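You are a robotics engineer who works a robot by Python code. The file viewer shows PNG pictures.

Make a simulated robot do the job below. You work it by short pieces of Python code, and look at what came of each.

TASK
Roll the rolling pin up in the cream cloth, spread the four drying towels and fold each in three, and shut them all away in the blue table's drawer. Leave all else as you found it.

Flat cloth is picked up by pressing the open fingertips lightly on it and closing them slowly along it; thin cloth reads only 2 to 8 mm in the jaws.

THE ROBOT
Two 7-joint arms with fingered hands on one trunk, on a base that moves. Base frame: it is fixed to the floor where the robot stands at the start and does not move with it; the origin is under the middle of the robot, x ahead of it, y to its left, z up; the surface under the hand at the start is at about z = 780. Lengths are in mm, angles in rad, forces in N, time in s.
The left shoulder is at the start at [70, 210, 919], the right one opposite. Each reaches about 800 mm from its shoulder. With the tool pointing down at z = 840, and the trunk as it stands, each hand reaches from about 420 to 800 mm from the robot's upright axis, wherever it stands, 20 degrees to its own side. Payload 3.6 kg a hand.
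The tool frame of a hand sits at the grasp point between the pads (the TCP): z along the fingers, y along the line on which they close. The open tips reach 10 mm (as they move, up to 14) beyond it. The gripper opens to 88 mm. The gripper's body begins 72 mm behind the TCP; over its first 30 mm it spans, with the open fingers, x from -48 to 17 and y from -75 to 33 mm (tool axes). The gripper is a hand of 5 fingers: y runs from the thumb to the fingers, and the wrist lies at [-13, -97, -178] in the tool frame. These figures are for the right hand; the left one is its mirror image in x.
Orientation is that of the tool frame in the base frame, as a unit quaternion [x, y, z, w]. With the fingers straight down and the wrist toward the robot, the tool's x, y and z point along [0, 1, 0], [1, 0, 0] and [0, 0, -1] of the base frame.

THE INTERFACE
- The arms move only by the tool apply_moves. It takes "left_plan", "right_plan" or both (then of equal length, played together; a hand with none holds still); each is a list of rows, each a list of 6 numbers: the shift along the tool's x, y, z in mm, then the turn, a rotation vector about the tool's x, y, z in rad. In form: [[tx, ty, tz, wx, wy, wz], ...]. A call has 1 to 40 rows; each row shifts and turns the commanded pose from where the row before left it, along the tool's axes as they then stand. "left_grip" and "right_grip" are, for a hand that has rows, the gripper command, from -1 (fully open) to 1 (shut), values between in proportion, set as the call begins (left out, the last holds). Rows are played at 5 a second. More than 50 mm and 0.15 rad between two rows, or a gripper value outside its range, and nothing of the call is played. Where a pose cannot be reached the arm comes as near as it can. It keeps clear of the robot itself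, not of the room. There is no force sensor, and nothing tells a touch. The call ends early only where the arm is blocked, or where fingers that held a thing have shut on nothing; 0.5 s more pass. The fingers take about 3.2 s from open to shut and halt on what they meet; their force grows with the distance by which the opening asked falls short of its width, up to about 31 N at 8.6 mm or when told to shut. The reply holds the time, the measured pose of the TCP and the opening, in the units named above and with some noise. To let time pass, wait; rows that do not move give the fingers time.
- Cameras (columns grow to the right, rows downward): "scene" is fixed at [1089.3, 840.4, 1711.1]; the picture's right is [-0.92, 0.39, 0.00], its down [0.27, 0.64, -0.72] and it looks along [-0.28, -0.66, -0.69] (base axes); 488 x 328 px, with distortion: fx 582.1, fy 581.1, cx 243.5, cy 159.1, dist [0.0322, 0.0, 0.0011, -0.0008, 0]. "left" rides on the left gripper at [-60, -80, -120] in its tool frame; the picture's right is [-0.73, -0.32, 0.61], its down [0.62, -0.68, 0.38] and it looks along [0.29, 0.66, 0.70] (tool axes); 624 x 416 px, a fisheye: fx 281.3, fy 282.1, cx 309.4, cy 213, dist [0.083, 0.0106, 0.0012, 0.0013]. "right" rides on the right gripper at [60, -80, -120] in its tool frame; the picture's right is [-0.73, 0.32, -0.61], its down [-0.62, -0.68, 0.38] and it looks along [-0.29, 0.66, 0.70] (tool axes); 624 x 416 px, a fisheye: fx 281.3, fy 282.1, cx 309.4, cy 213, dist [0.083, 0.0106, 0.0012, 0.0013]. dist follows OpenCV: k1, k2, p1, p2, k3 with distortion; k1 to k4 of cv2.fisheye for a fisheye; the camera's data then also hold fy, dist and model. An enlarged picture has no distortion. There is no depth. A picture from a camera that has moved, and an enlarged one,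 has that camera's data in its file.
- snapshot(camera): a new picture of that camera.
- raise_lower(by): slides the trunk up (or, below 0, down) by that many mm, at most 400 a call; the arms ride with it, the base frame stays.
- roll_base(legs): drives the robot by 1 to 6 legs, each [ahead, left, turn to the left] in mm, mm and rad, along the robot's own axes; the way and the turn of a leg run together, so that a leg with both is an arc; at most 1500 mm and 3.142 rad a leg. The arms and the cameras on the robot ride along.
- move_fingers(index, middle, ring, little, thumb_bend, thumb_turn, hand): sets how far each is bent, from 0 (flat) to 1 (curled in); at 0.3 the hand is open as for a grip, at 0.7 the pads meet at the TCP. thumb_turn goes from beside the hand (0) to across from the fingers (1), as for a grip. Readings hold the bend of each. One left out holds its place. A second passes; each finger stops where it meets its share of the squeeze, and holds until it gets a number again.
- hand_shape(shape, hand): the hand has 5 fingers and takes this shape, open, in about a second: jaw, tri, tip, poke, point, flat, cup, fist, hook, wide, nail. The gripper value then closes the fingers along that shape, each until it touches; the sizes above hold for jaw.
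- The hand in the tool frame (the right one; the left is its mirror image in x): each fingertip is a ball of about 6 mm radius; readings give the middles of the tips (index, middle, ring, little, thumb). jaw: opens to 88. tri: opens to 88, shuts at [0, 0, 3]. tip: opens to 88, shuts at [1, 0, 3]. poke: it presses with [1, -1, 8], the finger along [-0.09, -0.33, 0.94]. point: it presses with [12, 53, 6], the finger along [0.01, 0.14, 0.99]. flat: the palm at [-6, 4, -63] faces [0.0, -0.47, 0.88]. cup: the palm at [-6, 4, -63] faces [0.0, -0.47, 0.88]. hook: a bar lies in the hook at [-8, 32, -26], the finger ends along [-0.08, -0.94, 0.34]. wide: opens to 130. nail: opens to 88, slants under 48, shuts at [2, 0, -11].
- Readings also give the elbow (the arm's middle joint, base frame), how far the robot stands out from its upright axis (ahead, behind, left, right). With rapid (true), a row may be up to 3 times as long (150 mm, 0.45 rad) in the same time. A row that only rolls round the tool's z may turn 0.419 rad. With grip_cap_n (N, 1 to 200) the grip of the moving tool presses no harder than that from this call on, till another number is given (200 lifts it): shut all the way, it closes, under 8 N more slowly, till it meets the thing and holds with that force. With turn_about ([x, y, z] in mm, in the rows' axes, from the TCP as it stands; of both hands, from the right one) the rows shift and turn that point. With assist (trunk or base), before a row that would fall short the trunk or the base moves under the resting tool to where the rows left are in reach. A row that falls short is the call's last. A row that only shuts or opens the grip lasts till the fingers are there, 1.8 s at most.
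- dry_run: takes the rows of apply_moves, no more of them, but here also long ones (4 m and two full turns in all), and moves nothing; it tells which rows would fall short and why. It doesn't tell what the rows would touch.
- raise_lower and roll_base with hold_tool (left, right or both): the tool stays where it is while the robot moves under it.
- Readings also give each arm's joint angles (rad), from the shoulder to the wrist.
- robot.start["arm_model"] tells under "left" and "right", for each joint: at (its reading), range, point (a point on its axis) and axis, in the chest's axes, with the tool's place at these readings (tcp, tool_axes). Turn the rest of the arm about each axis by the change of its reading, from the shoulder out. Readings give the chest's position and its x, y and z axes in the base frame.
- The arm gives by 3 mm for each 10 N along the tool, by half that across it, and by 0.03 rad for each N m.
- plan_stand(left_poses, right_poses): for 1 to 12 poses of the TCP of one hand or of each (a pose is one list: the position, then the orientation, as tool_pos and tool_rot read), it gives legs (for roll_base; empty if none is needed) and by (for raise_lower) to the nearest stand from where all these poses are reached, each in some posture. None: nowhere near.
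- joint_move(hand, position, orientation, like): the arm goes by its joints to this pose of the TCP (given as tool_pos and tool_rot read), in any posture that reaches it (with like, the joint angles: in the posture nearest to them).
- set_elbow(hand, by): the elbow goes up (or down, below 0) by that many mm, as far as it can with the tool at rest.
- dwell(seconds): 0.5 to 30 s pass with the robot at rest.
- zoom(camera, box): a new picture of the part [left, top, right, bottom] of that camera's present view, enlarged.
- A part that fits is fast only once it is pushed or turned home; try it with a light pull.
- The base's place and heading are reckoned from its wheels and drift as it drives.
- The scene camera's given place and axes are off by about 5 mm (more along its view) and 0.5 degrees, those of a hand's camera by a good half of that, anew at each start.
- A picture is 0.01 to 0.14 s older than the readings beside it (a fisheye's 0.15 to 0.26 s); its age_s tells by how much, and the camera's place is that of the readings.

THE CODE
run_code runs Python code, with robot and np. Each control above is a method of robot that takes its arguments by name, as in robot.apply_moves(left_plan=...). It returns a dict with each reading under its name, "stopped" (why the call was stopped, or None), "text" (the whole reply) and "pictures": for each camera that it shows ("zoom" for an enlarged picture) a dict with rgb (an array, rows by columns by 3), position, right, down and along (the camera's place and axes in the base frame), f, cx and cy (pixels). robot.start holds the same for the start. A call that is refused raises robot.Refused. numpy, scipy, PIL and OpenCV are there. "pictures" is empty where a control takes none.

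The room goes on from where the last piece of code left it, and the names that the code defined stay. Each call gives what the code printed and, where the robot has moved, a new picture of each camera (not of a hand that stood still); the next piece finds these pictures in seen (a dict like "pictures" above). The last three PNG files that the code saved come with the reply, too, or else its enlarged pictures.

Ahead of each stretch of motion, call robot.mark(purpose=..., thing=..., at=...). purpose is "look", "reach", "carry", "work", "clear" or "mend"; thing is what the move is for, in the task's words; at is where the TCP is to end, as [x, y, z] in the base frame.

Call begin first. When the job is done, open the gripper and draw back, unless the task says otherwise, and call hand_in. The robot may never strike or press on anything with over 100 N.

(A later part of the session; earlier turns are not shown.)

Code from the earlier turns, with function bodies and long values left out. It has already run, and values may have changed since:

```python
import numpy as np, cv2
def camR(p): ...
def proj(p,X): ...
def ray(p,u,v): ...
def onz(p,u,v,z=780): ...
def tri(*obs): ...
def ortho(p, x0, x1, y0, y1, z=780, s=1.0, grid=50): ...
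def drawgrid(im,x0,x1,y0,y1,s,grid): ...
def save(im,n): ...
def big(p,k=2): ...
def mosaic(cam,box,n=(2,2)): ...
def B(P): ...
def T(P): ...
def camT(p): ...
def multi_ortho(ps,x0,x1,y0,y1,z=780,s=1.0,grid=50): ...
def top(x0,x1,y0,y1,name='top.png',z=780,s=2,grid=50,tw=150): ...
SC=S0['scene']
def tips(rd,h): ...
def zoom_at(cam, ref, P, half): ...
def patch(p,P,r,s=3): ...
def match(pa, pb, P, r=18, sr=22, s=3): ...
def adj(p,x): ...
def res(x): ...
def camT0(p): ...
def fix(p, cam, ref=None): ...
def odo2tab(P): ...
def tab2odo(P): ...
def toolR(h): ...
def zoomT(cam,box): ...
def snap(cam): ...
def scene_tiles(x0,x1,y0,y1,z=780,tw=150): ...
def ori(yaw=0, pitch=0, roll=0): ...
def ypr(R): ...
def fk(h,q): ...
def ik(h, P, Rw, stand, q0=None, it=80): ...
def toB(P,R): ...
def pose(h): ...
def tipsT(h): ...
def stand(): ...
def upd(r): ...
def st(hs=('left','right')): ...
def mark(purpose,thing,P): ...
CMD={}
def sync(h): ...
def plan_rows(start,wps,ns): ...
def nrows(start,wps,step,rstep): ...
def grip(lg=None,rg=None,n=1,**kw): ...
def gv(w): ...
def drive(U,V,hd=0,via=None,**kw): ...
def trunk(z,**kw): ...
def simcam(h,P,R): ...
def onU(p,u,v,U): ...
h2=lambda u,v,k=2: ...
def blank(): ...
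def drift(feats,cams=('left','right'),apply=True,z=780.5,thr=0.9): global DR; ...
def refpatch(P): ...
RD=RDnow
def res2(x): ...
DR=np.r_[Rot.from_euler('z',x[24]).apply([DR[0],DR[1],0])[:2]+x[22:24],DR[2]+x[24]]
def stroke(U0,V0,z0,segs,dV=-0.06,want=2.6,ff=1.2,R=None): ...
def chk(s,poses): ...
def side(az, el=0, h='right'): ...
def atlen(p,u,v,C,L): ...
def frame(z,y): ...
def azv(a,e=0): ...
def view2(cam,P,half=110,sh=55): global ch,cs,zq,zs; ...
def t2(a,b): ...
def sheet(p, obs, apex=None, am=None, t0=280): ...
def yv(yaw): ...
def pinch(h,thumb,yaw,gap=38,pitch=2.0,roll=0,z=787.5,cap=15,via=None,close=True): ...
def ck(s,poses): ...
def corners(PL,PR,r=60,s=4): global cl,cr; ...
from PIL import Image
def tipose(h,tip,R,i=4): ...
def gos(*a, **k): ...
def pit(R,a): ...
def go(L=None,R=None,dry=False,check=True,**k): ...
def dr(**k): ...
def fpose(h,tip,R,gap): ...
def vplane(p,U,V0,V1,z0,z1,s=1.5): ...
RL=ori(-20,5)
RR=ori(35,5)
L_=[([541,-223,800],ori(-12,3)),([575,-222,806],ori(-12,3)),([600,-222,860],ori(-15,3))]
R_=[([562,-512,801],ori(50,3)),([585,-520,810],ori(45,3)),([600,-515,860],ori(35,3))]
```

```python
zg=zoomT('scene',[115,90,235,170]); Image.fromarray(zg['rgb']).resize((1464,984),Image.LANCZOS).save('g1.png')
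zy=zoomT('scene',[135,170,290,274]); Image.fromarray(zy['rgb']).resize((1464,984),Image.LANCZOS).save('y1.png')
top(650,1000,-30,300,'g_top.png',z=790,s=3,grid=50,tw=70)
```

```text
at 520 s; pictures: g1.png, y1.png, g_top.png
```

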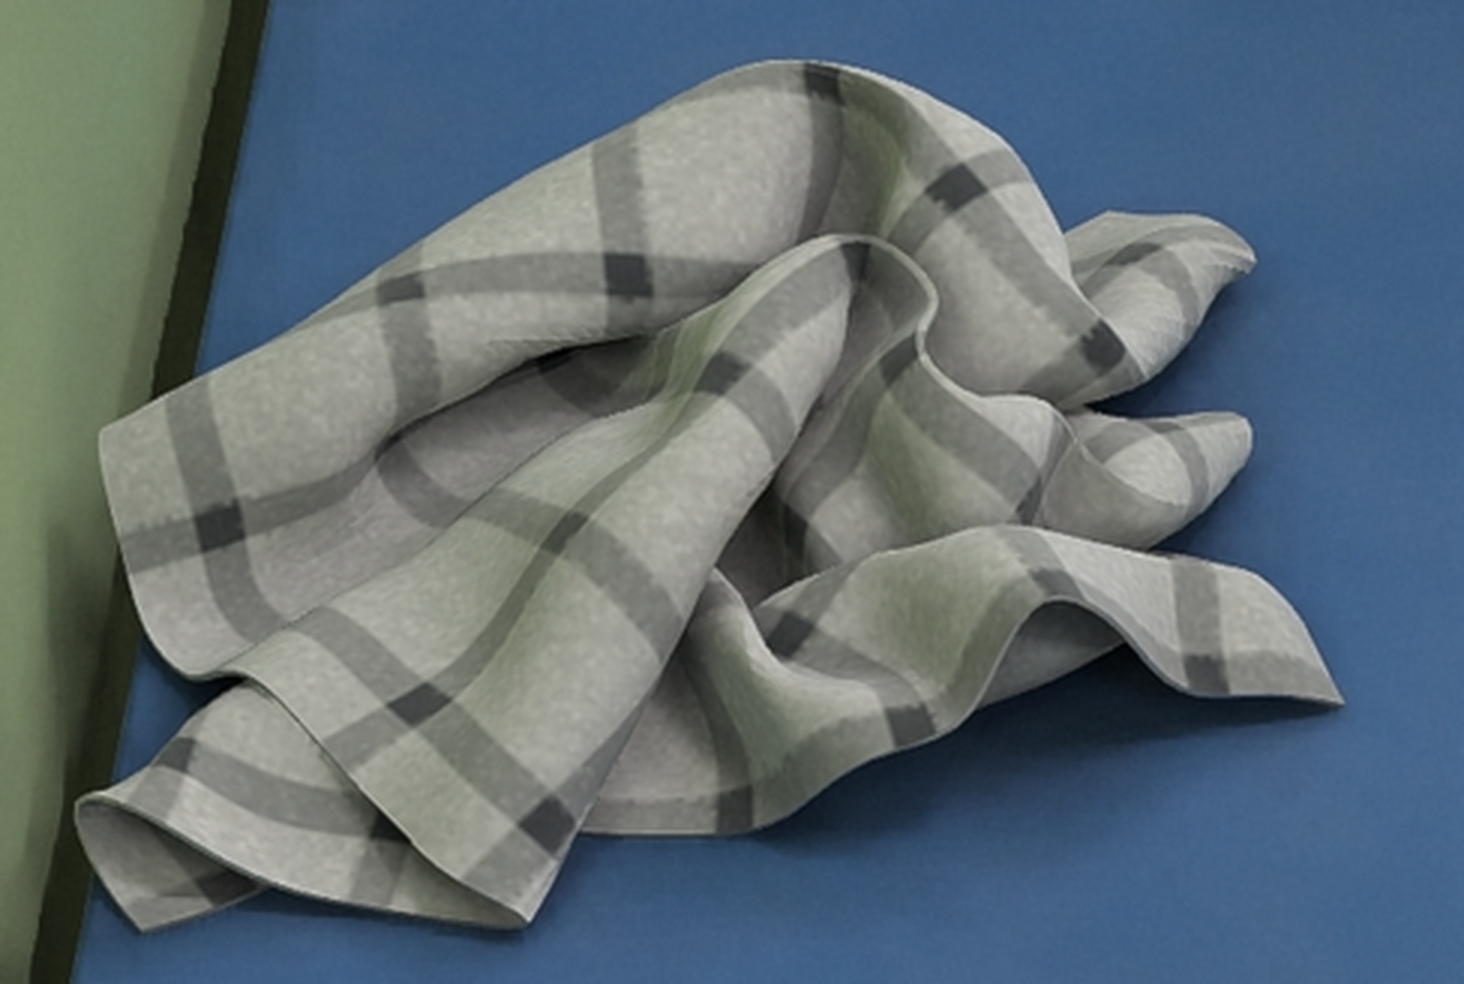

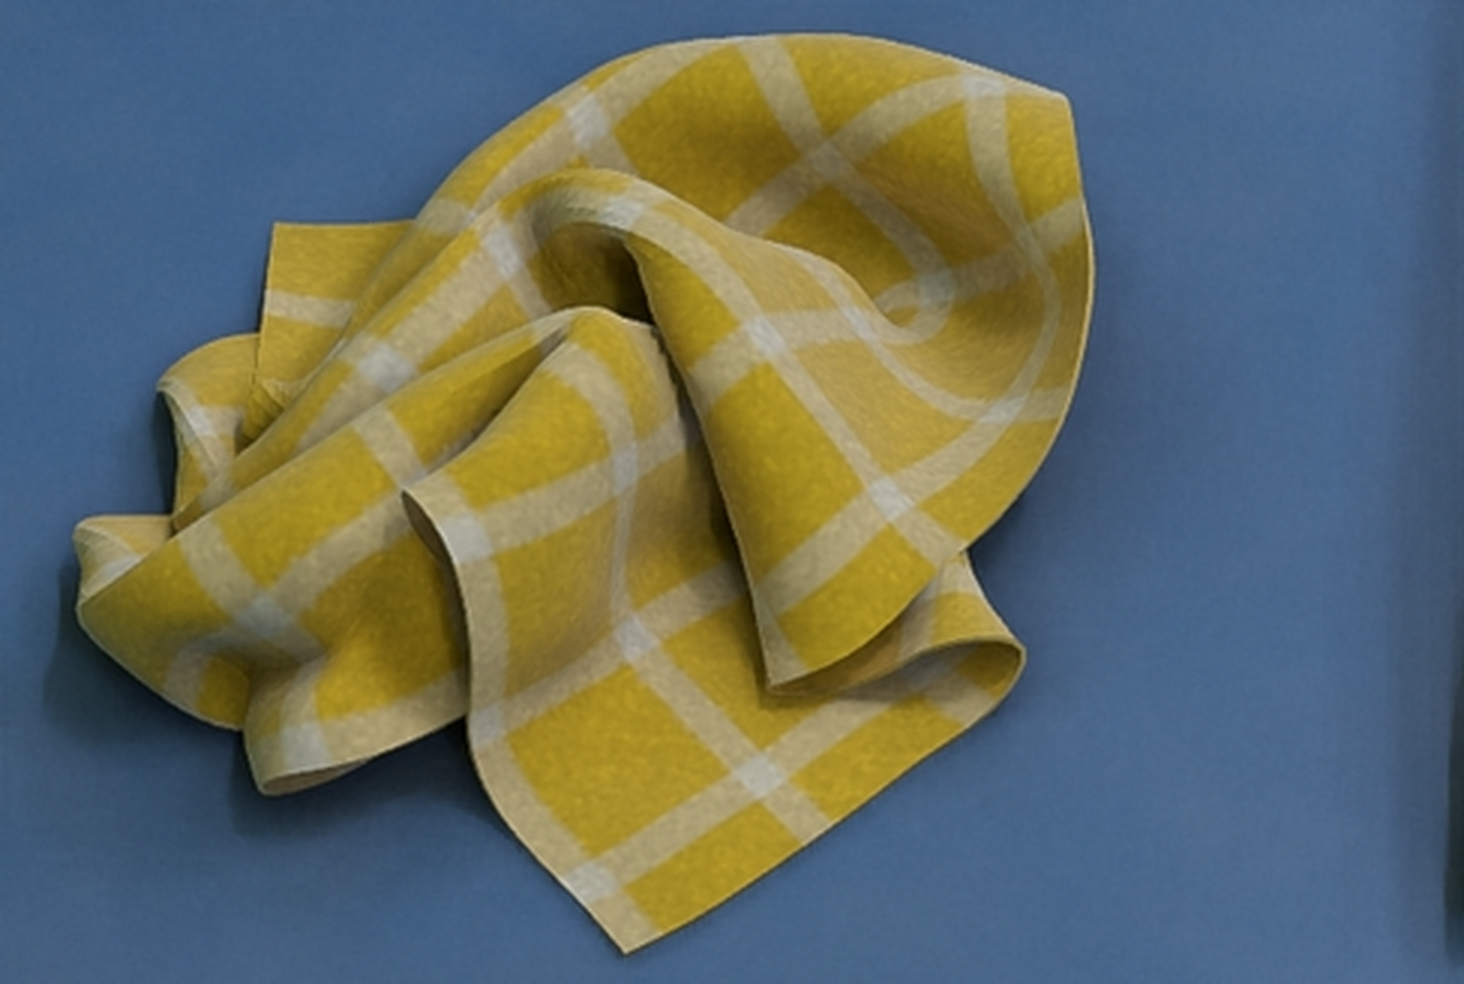

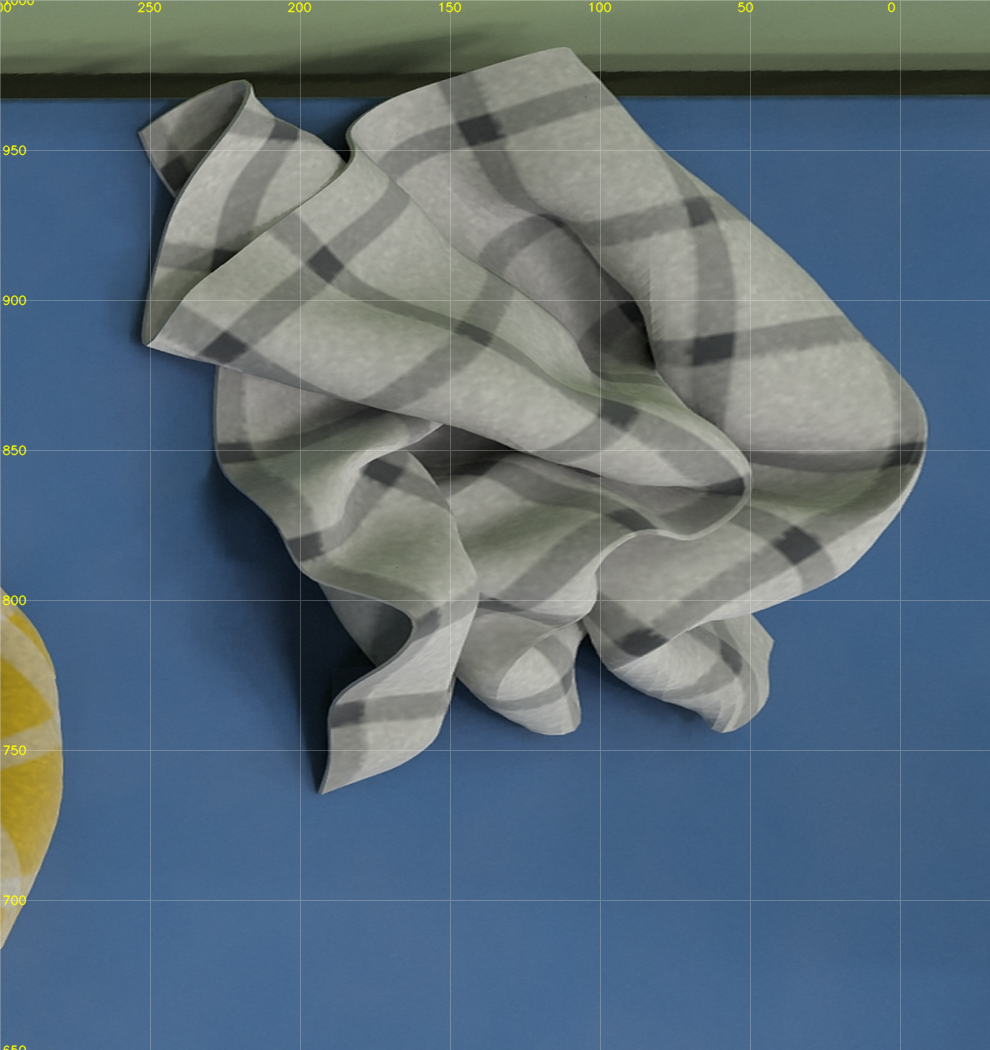

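```python
for sd in ((110,0,0,1120),(110,40,0,1150),(110,60,0,1200),(140,20,0,1150),(140,0,0,1120)):
    out=[]
    for h,P,R in (('right',[745,180,795],ori(-15,5)),('right',[745,180,795],ori(0,15)),('right',[520,-140,820],ori(30,0)),('left',[720,120,790],ori(-40,2))):
        a=ik(h,P,R,sd,q0=RD[h+'_joint angles']); out.append((round(a[1]),round(float(a[3]),2),round(float(a[0][3]),2)))
    print(sd,out)
```

```text
(110, 0, 0, 1120) [(47, 0.03, 0.59), (12, 0.03, 0.62), (0, 0.19, 2.32), (0, 0.72, 1.39)]
(110, 40, 0, 1150) [(21, 0.03, 0.52), (0, 0.11, 0.68), (0, 0.25, 2.27), (0, 0.74, 1.31)]
(110, 60, 0, 1200) [(19, 0.03, 0.44), (0, 0.09, 0.53), (0, 0.37, 2.15), (0, 0.82, 1.16)]
(140, 20, 0, 1150) [(23, 0.03, 0.62), (0, 0.11, 0.79), (0, 0.15, 2.37), (0, 0.74, 1.48)]
(140, 0, 0, 1120) [(29, 0.03, 0.7), (0, 0.06, 0.76), (0, 0.09, 2.42), (0, 0.7, 1.55)]
at 520 s; pictures: none, as the robot has not moved
```

```python
mark('reach','grey drying towel',[745,175,800])
go(L=[([540,-60,915],ori(-30,0))],R=[([570,-380,905],ori(20,5))],lg=gv(44),rg=gv(44))
drive(130,90,0)
go(R=[([715,165,875],ori(8,6))])
st()
pl=snap('left'); pr=snap('right')
Pq=np.array([755,175,800.])
zl=zoom_at('left',pl,Pq,60); zr=zoom_at('right',pr,Pq,60); zs=zoom_at('scene',fix(SC,'scene'),Pq,60)
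save(zl['rgb'],'z1.png'); save(zr['rgb'],'z2.png'); save(zs['rgb'],'z3.png')
```

```text
left [541.5 -60.4 913.4] [-29.9   0.   -0.3] err [ 1.5 -0.4 -1.6] gap 42.3
right [ 571.8 -379.3  904.5] [20.   4.9  0.1] err [ 1.8  0.7 -0.5] gap 42.8
left [666.3 276.6 913. ] [-30.3   0.   -0.3] gap 42.3 q [ 1.76  0.92 -2.17  1.84  1.14 -0.53  0.67]
right [694.4 -43.  904.5] [19.5  4.9  0.1] gap 42.8 q [ 1.54  0.75 -1.92  1.8   0.74 -0.75  1.15]
stand [ 123.1   82.7   -0.2 1199.6] t 525.4
right [714.3 164.5 875.4] [ 8.   5.9 -0. ] err [-0.7 -0.5  0.4] gap 42.8
left [666.  275.9 913.4] [-30.4   0.   -0.4] gap 42.3 q [ 1.76  0.92 -2.17  1.84  1.13 -0.54  0.67]
right [714.3 164.5 875.4] [ 8.   5.9 -0. ] gap 42.8 q [ 1.38  0.07 -1.82  1.32  0.65 -1.07  1.47]
stand [ 123.1   82.7   -0.2 1199.9] t 527.2
at 527 s; pictures: scene, right, left, z1.png, z2.png, z3.png
```

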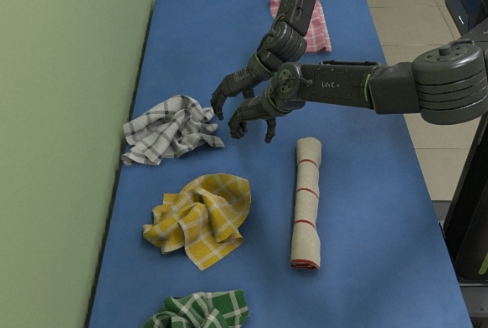

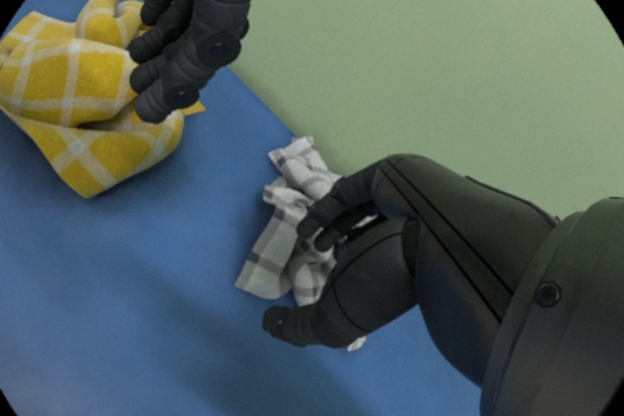

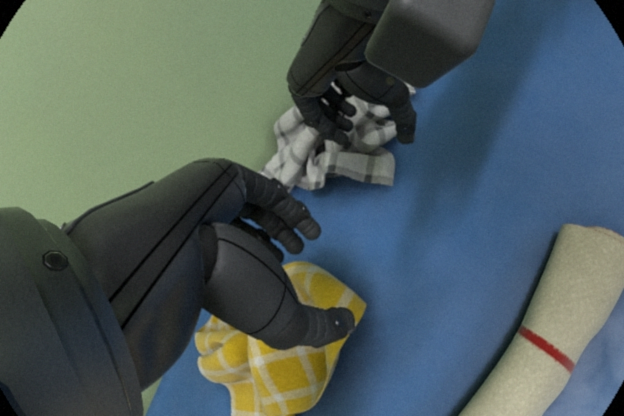

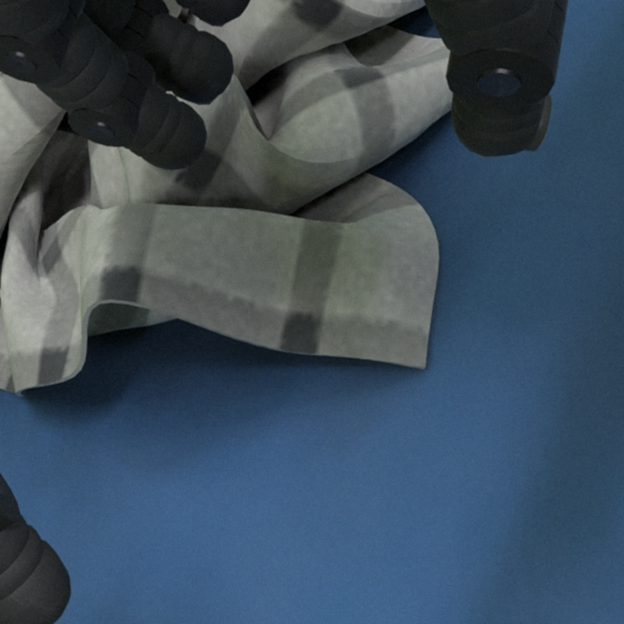

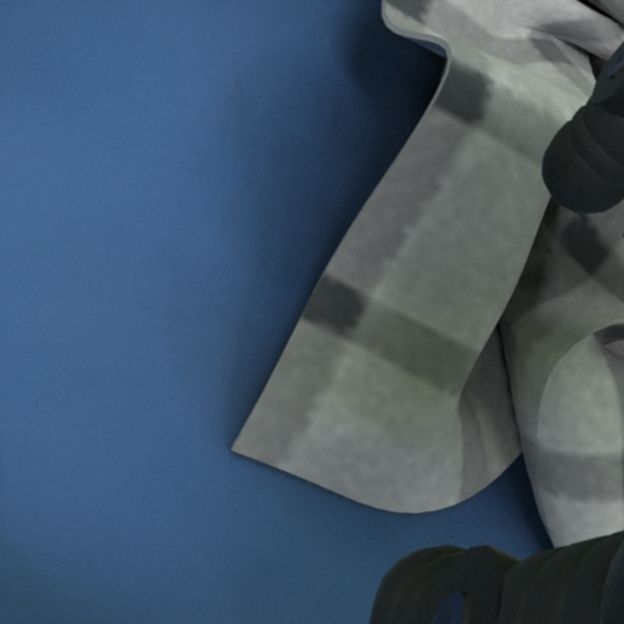

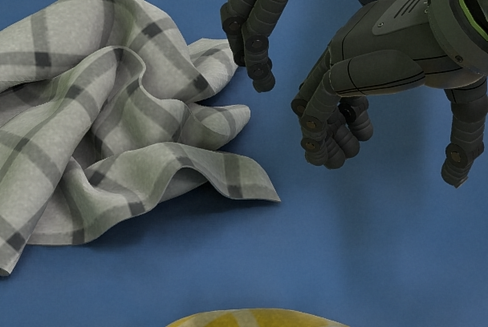

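```python
c=tri((zl,426,368),(zr,232,450)); print('corner',c)
print('x1',tri((zl,302,330),(zr,335,303)))
print('x2',tri((zl,120,285),(zr,463,92)))
print('edge',tri((zl,438,255),(zr,415,513)))
print('fold',tri((zl,343,223),(zr,458,398)))
print('scene corner',onz(zs,281,202,c[0][2]))
Py=onz(snap('scene'),205,269.5,782); print(Py)
```

```text
corner (array([736.9, 167.9, 774.8]), [0.3, 0.3])
x1 (array([758.9, 172.8, 793.6]), [0.4, 0.4])
x2 (array([787.3, 183.2, 823.4]), [0.2, 0.2])
edge (array([787.3, 112.9, 717.6]), [0.5, 0.5])
fold (array([764.4, 143.8, 790.7]), [0.3, 0.3])
scene corner [735.818 176.448 774.8  ]
[768.002 531.003 782.   ]
at 527 s; pictures: none, as the robot has not moved
```

```python
for z in (782,786): print(z,onz(zl,426,368,z).round(1),onz(zr,232,450,z).round(1),onz(zs,281,202,z).round(1))
print(tri((zl,302,330),(zs,235,192)),tri((zr,335,303),(zs,235,192)))
print(tri((zl,426,368),(zs,281,202)),tri((zr,232,450),(zs,281,202)))
pl=snap('left')
a=ortho(pl,500,800,100,320,782,3,20); b=multi_ortho(scene_tiles(500,800,100,320,782,tw=90),500,800,100,320,782,3,20)
save(np.hstack([a,b]),'o1.png')
```

```text
782 [732.2 170.4 782. ] [733.  169.6 782. ] [735.5 184.3 782. ]
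786 [729.6 171.9 786. ] [730.7 170.5 786. ] [735.3 188.7 786. ]
(array([764.6, 170.3, 781.1]), [3.4, 3.4]) (array([764.5, 172.4, 782. ]), [2.9, 2.9])
(array([737.8, 167.3, 769.1]), [2.6, 2.6]) (array([737.9, 168.1, 769. ]), [2.2, 2.2])
at 527 s; pictures: o1.png
```

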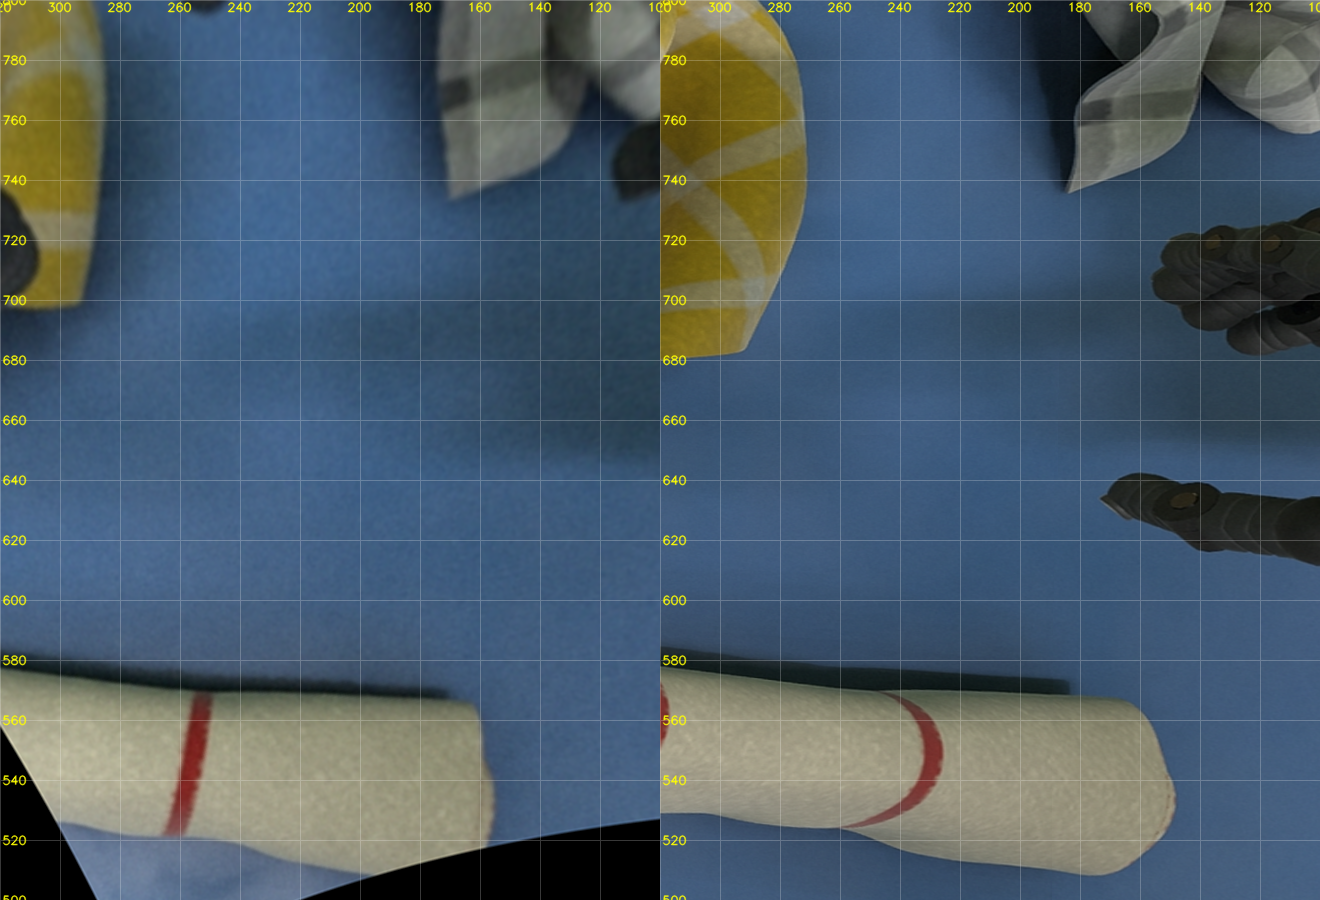

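```python
DR[:2]+=[3,14]; sync('left'); sync('right')
PR,RR=pinch('right',(721,168),6,gap=40,pitch=0.8,z=788)
go(L=[([660,345,925],ori(-35,0)),([660,345,925],ori(-35,0))],R=[(PR+[0,0,45],RR),(PR,RR)],rg=gv(40),ns=[3,4],hold=1)
print(tipsT('right').round(1))
pl=snap('left')
a=zoomT('right',[194,180,374,350])['rgb']; b=zoom_at('left',pl,pose('right')[0],60)['rgb']; save(np.hstack([a,b]),'z1.png')
save(zoom_at('scene',fix(SC,'scene'),pose('right')[0],60)['rgb'],'z3.png')
```

```text
left [659.9 344.4 925.2] [-35.    0.2  -0.1] err [-0.1 -0.6  0.2] gap 42.3
right [747.8 171.6 790.3] [ 6.   1.2 -0.1] err [0.9 0.9 2.3] gap 40.2
[[772.9 179.6 787.8]
 [774.5 165.5 788.1]
 [776.8 151.2 791.3]
 [780.1 139.4 801.2]
 [721.  168.9 787.6]]
at 530 s; pictures: scene, right, left, z1.png, z3.png
```

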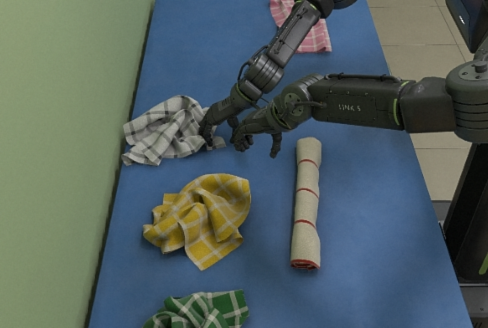

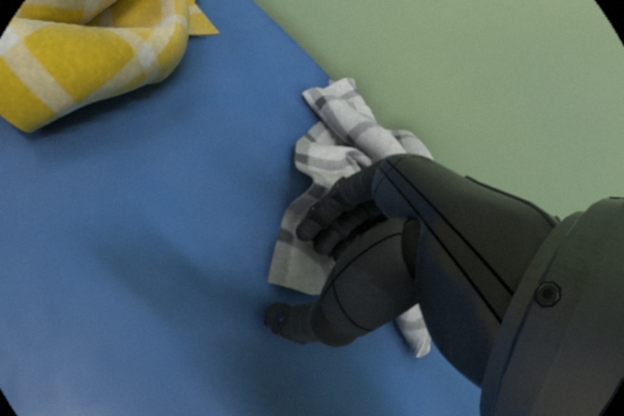

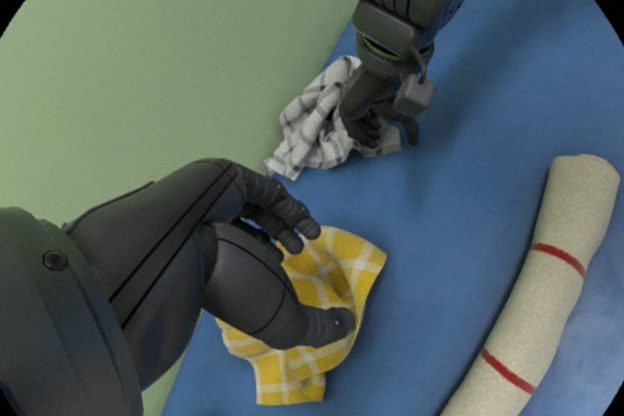

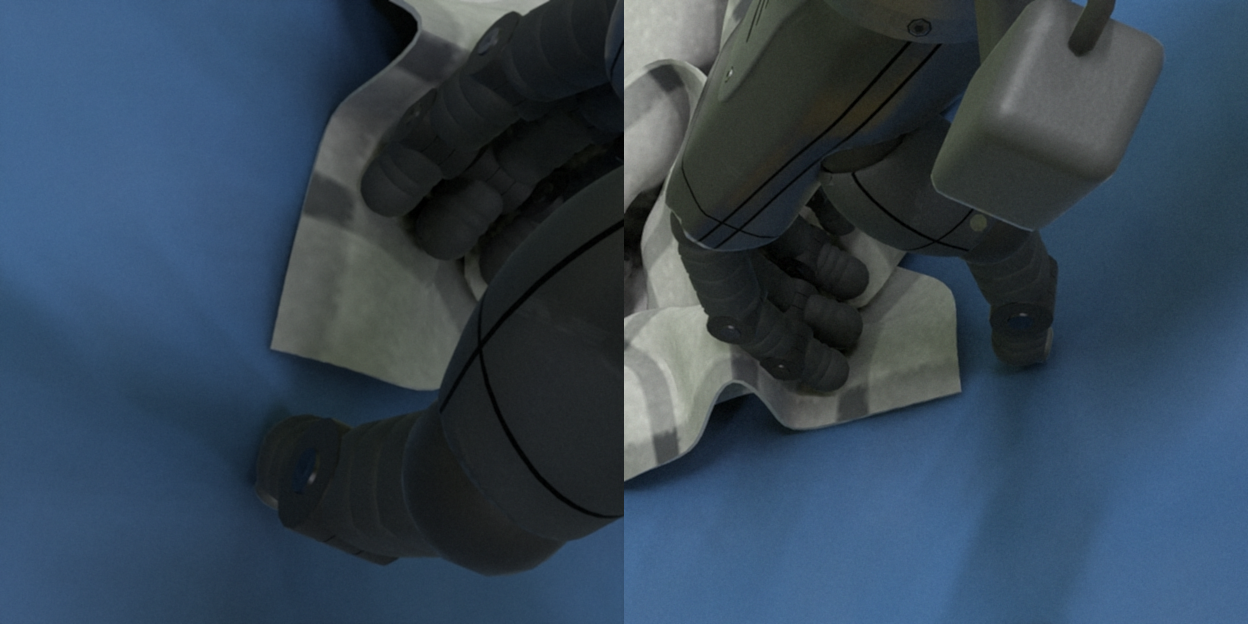

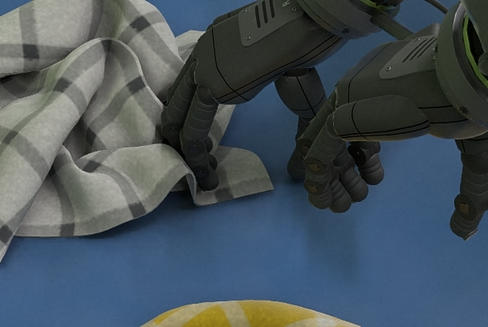

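```python
gos(R=(PR+[2,0,0],ori(6,2.5)),rg=gv(12),ns=[5],hold=1,grip_cap_n=15)
a=zoomT('right',[194,180,374,350])['rgb']; pl=snap('left'); b=zoom_at('left',pl,pose('right')[0],60)['rgb']; save(np.hstack([a,b]),'z1.png')
print(np.round(RD['right_fingertips'],1))
```

```text
right [749.8 172.1 790. ] [ 6.2  2.8 -0.1] err [0.9 1.4 2. ] gap 7.6
[[  4.2   5.9   2.8]
 [ -8.8   9.2   2.4]
 [-24.    3.8   0.5]
 [-36.1   5.8 -10.6]
 [  0.3  -8.1   1.3]]
at 532 s; pictures: scene, right, z1.png
```

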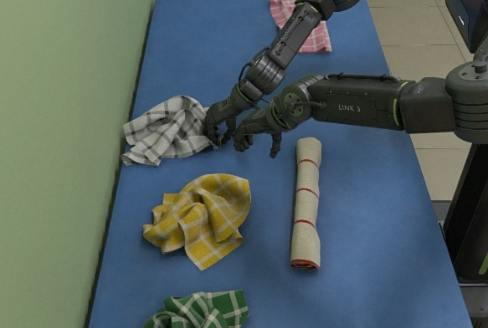

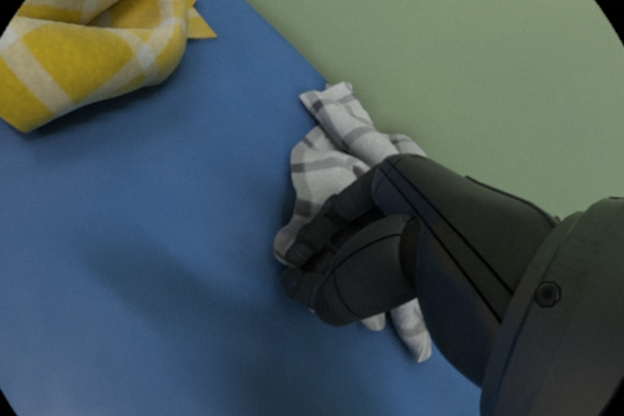

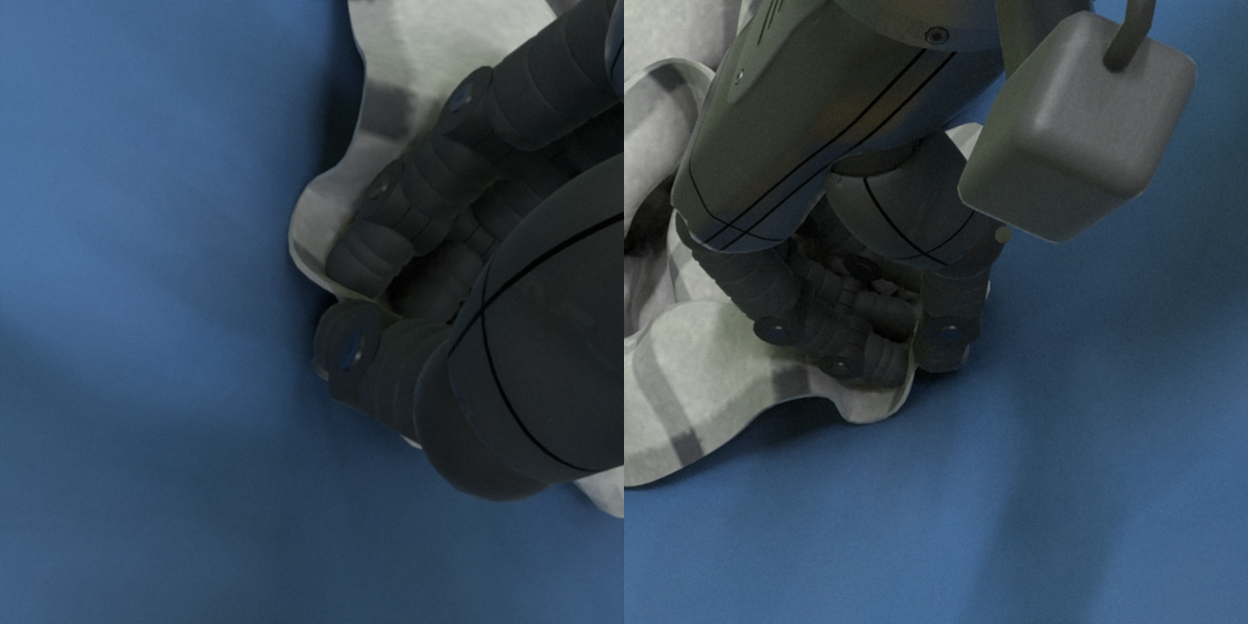

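```python
try: grip(rg=1,n=3,grip_cap_n=15)
except Exception as e: print(e)
mark('work','grey drying towel',[540,-50,850])
gos(R=[([742,168,825],ori(6,2)),([660,100,850],ori(15,0)),([540,-50,850],ori(30,0))],ns=[2,4,6])
print(np.round(RD['right_fingertips'],1))
top(480,1000,-120,320,'g_top.png',z=786,s=2,grid=50,tw=90)
```

```text
gaps 42.3 1.6
right [540.6 -49.6 849.5] [29.7  0.1  0.2] err [ 0.6  0.4 -0.5] gap 0.0
[[  4.9   4.    3.1]
 [ -8.8   4.9   3.5]
 [-23.   -1.3  -0.1]
 [-35.8   0.9 -10.8]
 [  0.9  -3.4   0.8]]
at 537 s; pictures: scene, right, g_top.png
```

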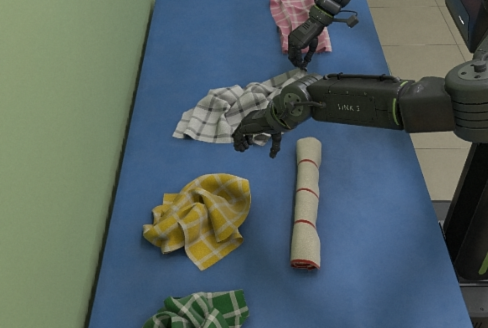

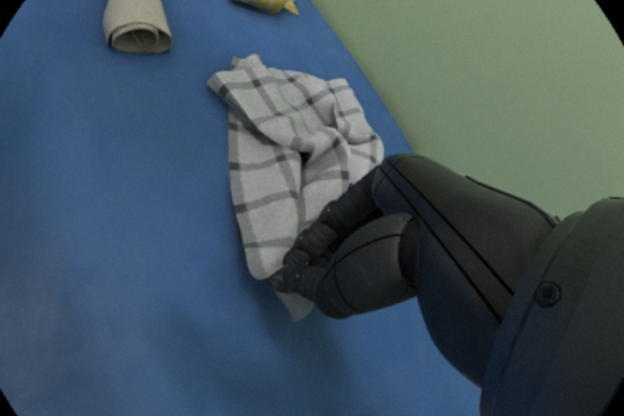

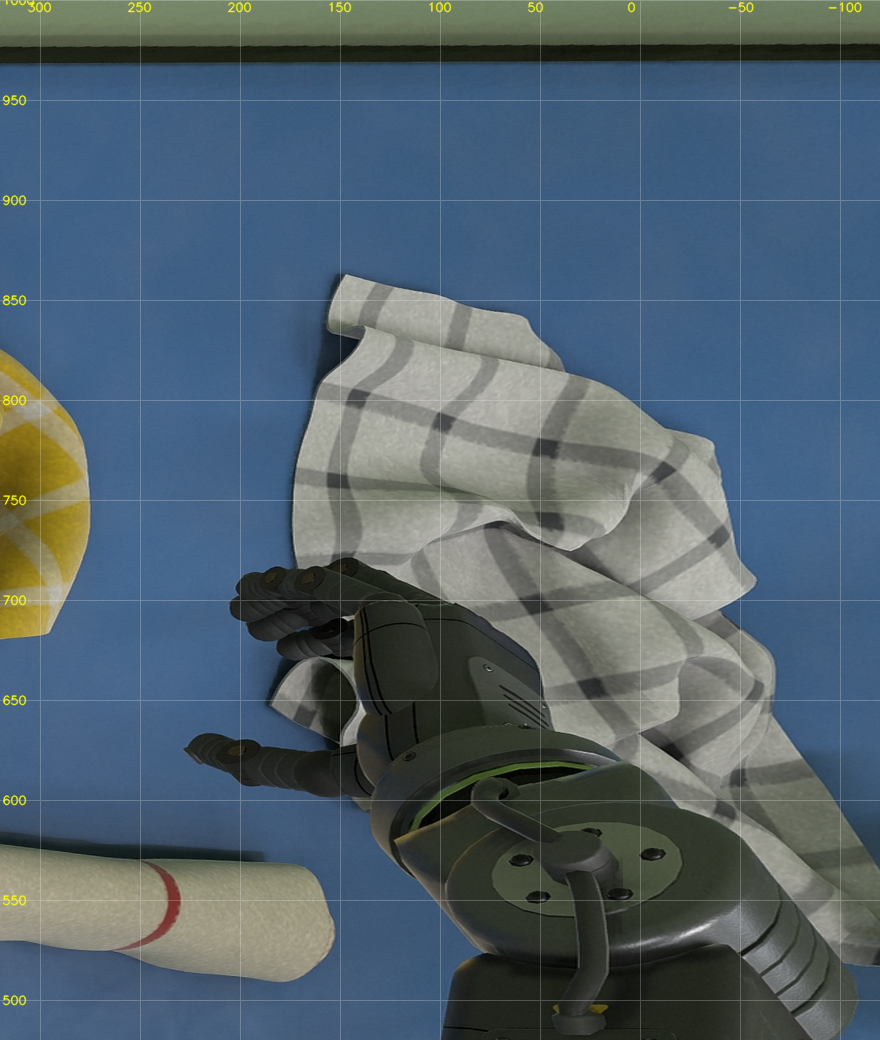

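```python
pl=snap('left'); pr=snap('right')
Pq=np.array([650,160,795.])
zl=zoom_at('left',pl,Pq,70); zr=zoom_at('right',pr,Pq,70); zs=zoom_at('scene',fix(SC,'scene'),Pq,70)
save(zl['rgb'],'z1.png'); save(zr['rgb'],'z2.png'); save(zs['rgb'],'z3.png')
```

```text
at 537 s; pictures: z1.png, z2.png, z3.png
```

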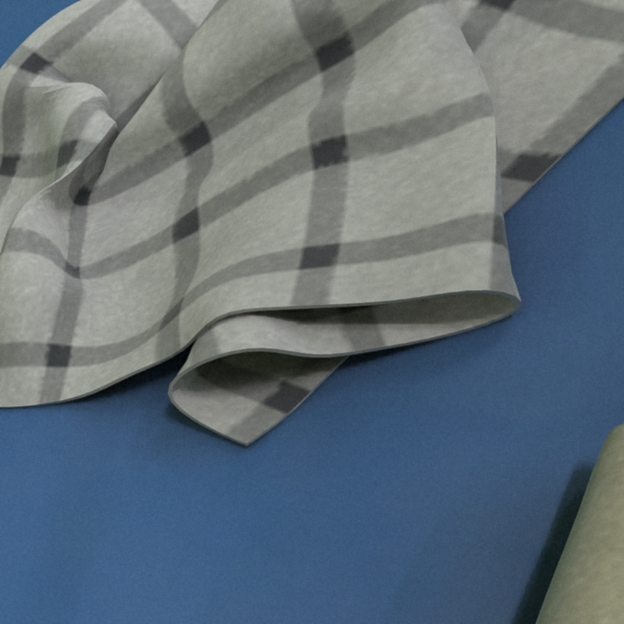

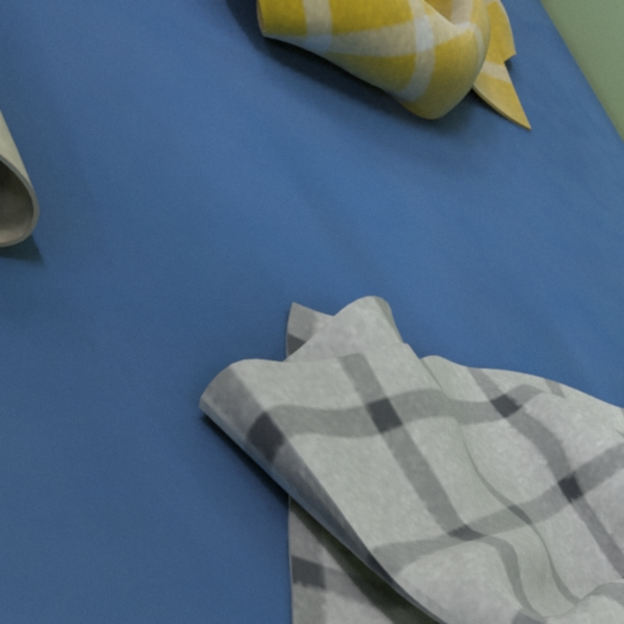

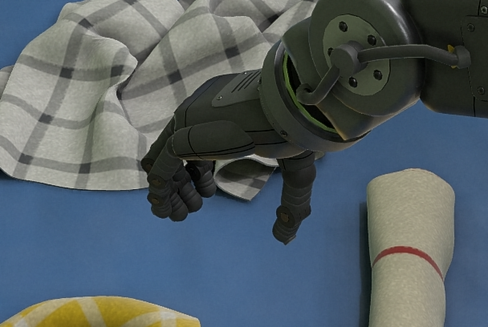

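```python
print(tri((zl,247,444),(zr,292,302)),onz(zl,247,444,782),onz(zr,292,302,782),onz(zs,250,201,782))
print('loop',tri((zl,172,385),(zr,380,297)))
print('pleat',tri((zl,520,298),(zr,203,405)))
save(ortho(zl,590,720,90,220,782,6,10),'o1.png')
```

```text
(array([648.2, 183. , 782. ]), [0.3, 0.3]) [647.898 183.194 782.   ] [648.575 183.046 782.   ] [647.024 180.752 782.   ]
loop (array([669.2, 172.9, 798.3]), [0.7, 0.7])
pleat (array([594.3, 136.4, 785.5]), [0.1, 0.1])
at 537 s; pictures: o1.png
```

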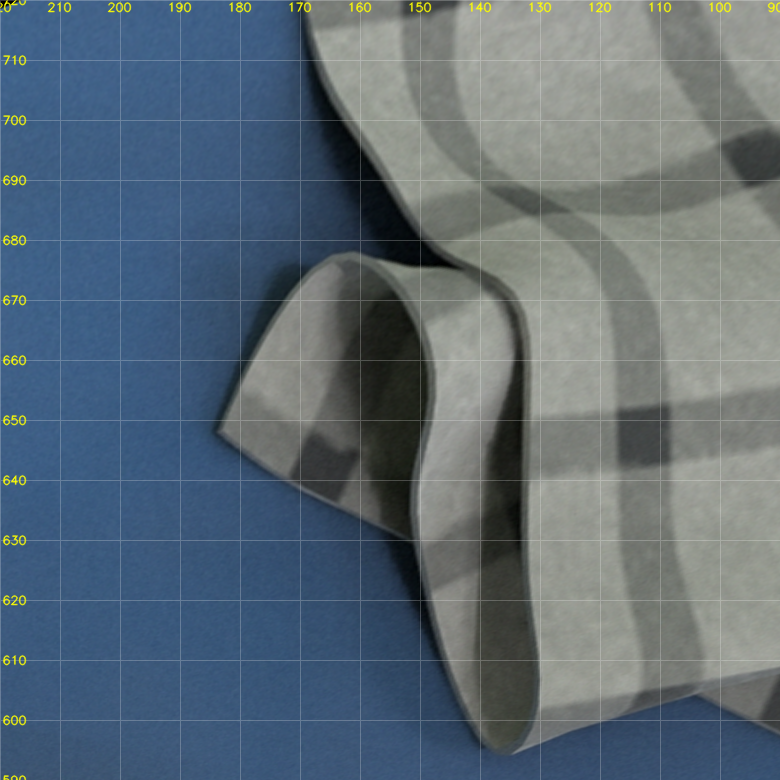

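```python
RL=ori(-85,20)
def tpose(h,tip,R,gap): return (np.asarray(tip,float)-R@np.array([0,-(gap/2+6),2.6]),R)
mark('reach','grey drying towel',[640,195,800])
W=[tpose('left',t,RL,66) for t in [(650,215,850),(649,180,802),(649,175,785.8),(636,238,785.8)]]
PRc,RRc=CMD['right']
Wr=[(PRc,RRc),(PRc+[5,10,-10],RRc),(PRc+[8,20,-15],RRc),(PRc+[5,50,-25],RRc)]
gos(L=W,R=Wr,lg=gv(66),ns=[8,3,2,5])
print(tipsT('left').round(1))
pl=snap('left'); pr=snap('right')
Pq=np.array([645,205,795.])
zl=zoom_at('left',pl,Pq,70); zr=zoom_at('right',pr,Pq,70); zs=zoom_at('scene',fix(SC,'scene'),Pq,70)
save(zl['rgb'],'z1.png'); save(zr['rgb'],'z2.png'); save(zs['rgb'],'z3.png')
```

```text
left [639.7 199.5 803.4] [-85.   19.8  -0. ] err [ 0.6 -2.8  1.8] gap 66.0
right [545.    0.1 824.7] [29.7  0.2  0.2] err [-0.   0.1 -0.3] gap 0.0
[[637.8 161.5 813.5]
 [652.1 163.1 813.3]
 [665.6 165.5 815.9]
 [678.7 169.8 828.2]
 [636.2 235.8 787.4]]
at 541 s; pictures: scene, right, left, z1.png, z2.png, z3.png
```

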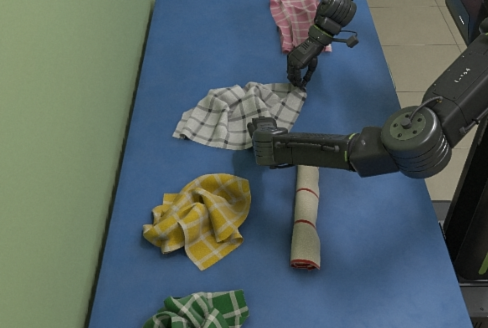

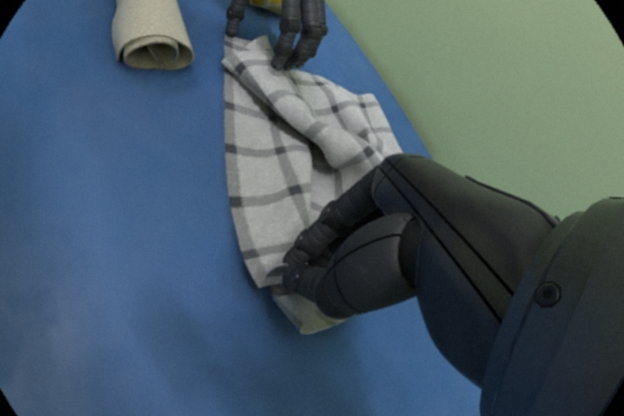

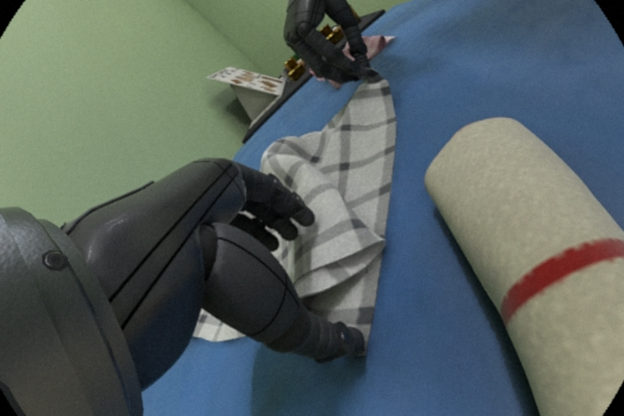

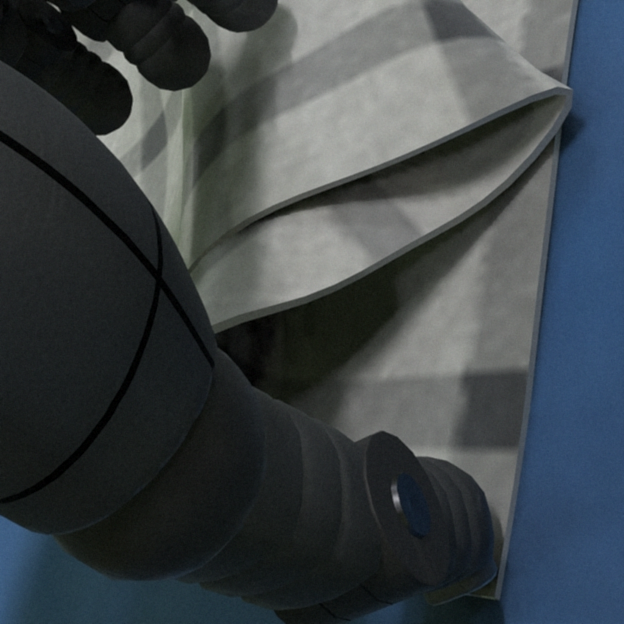

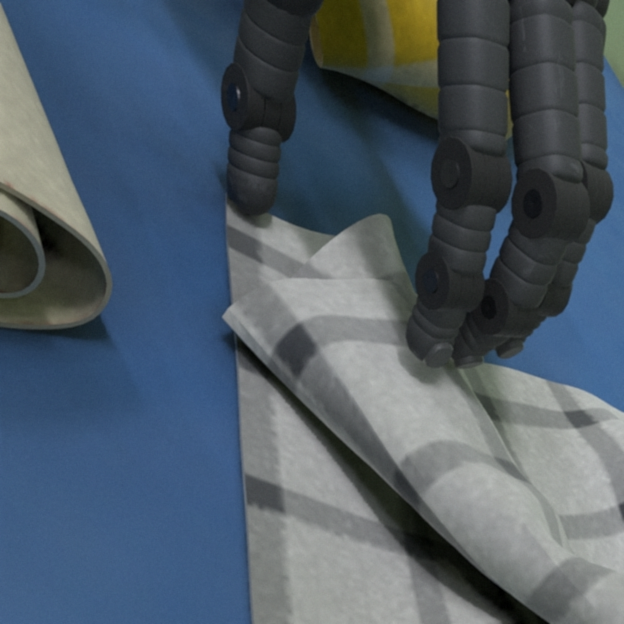

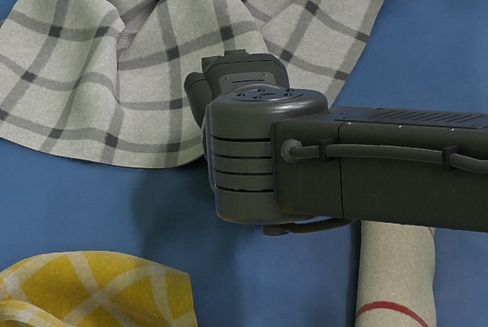

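```python
P1,R1=CMD['left']
go(L=[(P1+[0,2,20],R1),(np.array([655,228,835.]),ori(-35,2))],lg=gv(40),ns=[1,7])
pl=snap('left'); pr=snap('right')
Pq=np.array([650,210,795.])
zl=zoom_at('left',pl,Pq,60); zr=zoom_at('right',pr,Pq,60); zs=zoom_at('scene',fix(SC,'scene'),Pq,60)
save(zl['rgb'],'z1.png'); save(zr['rgb'],'z2.png'); save(ortho(zl,590,720,150,270,782,6,10),'o1.png')
```

```text
left [655.6 226.4 835.2] [-35.    2.1   0.1] err [ 0.6 -1.6  0.2] gap 39.6
at 544 s; pictures: scene, left, z1.png, z2.png, o1.png
```

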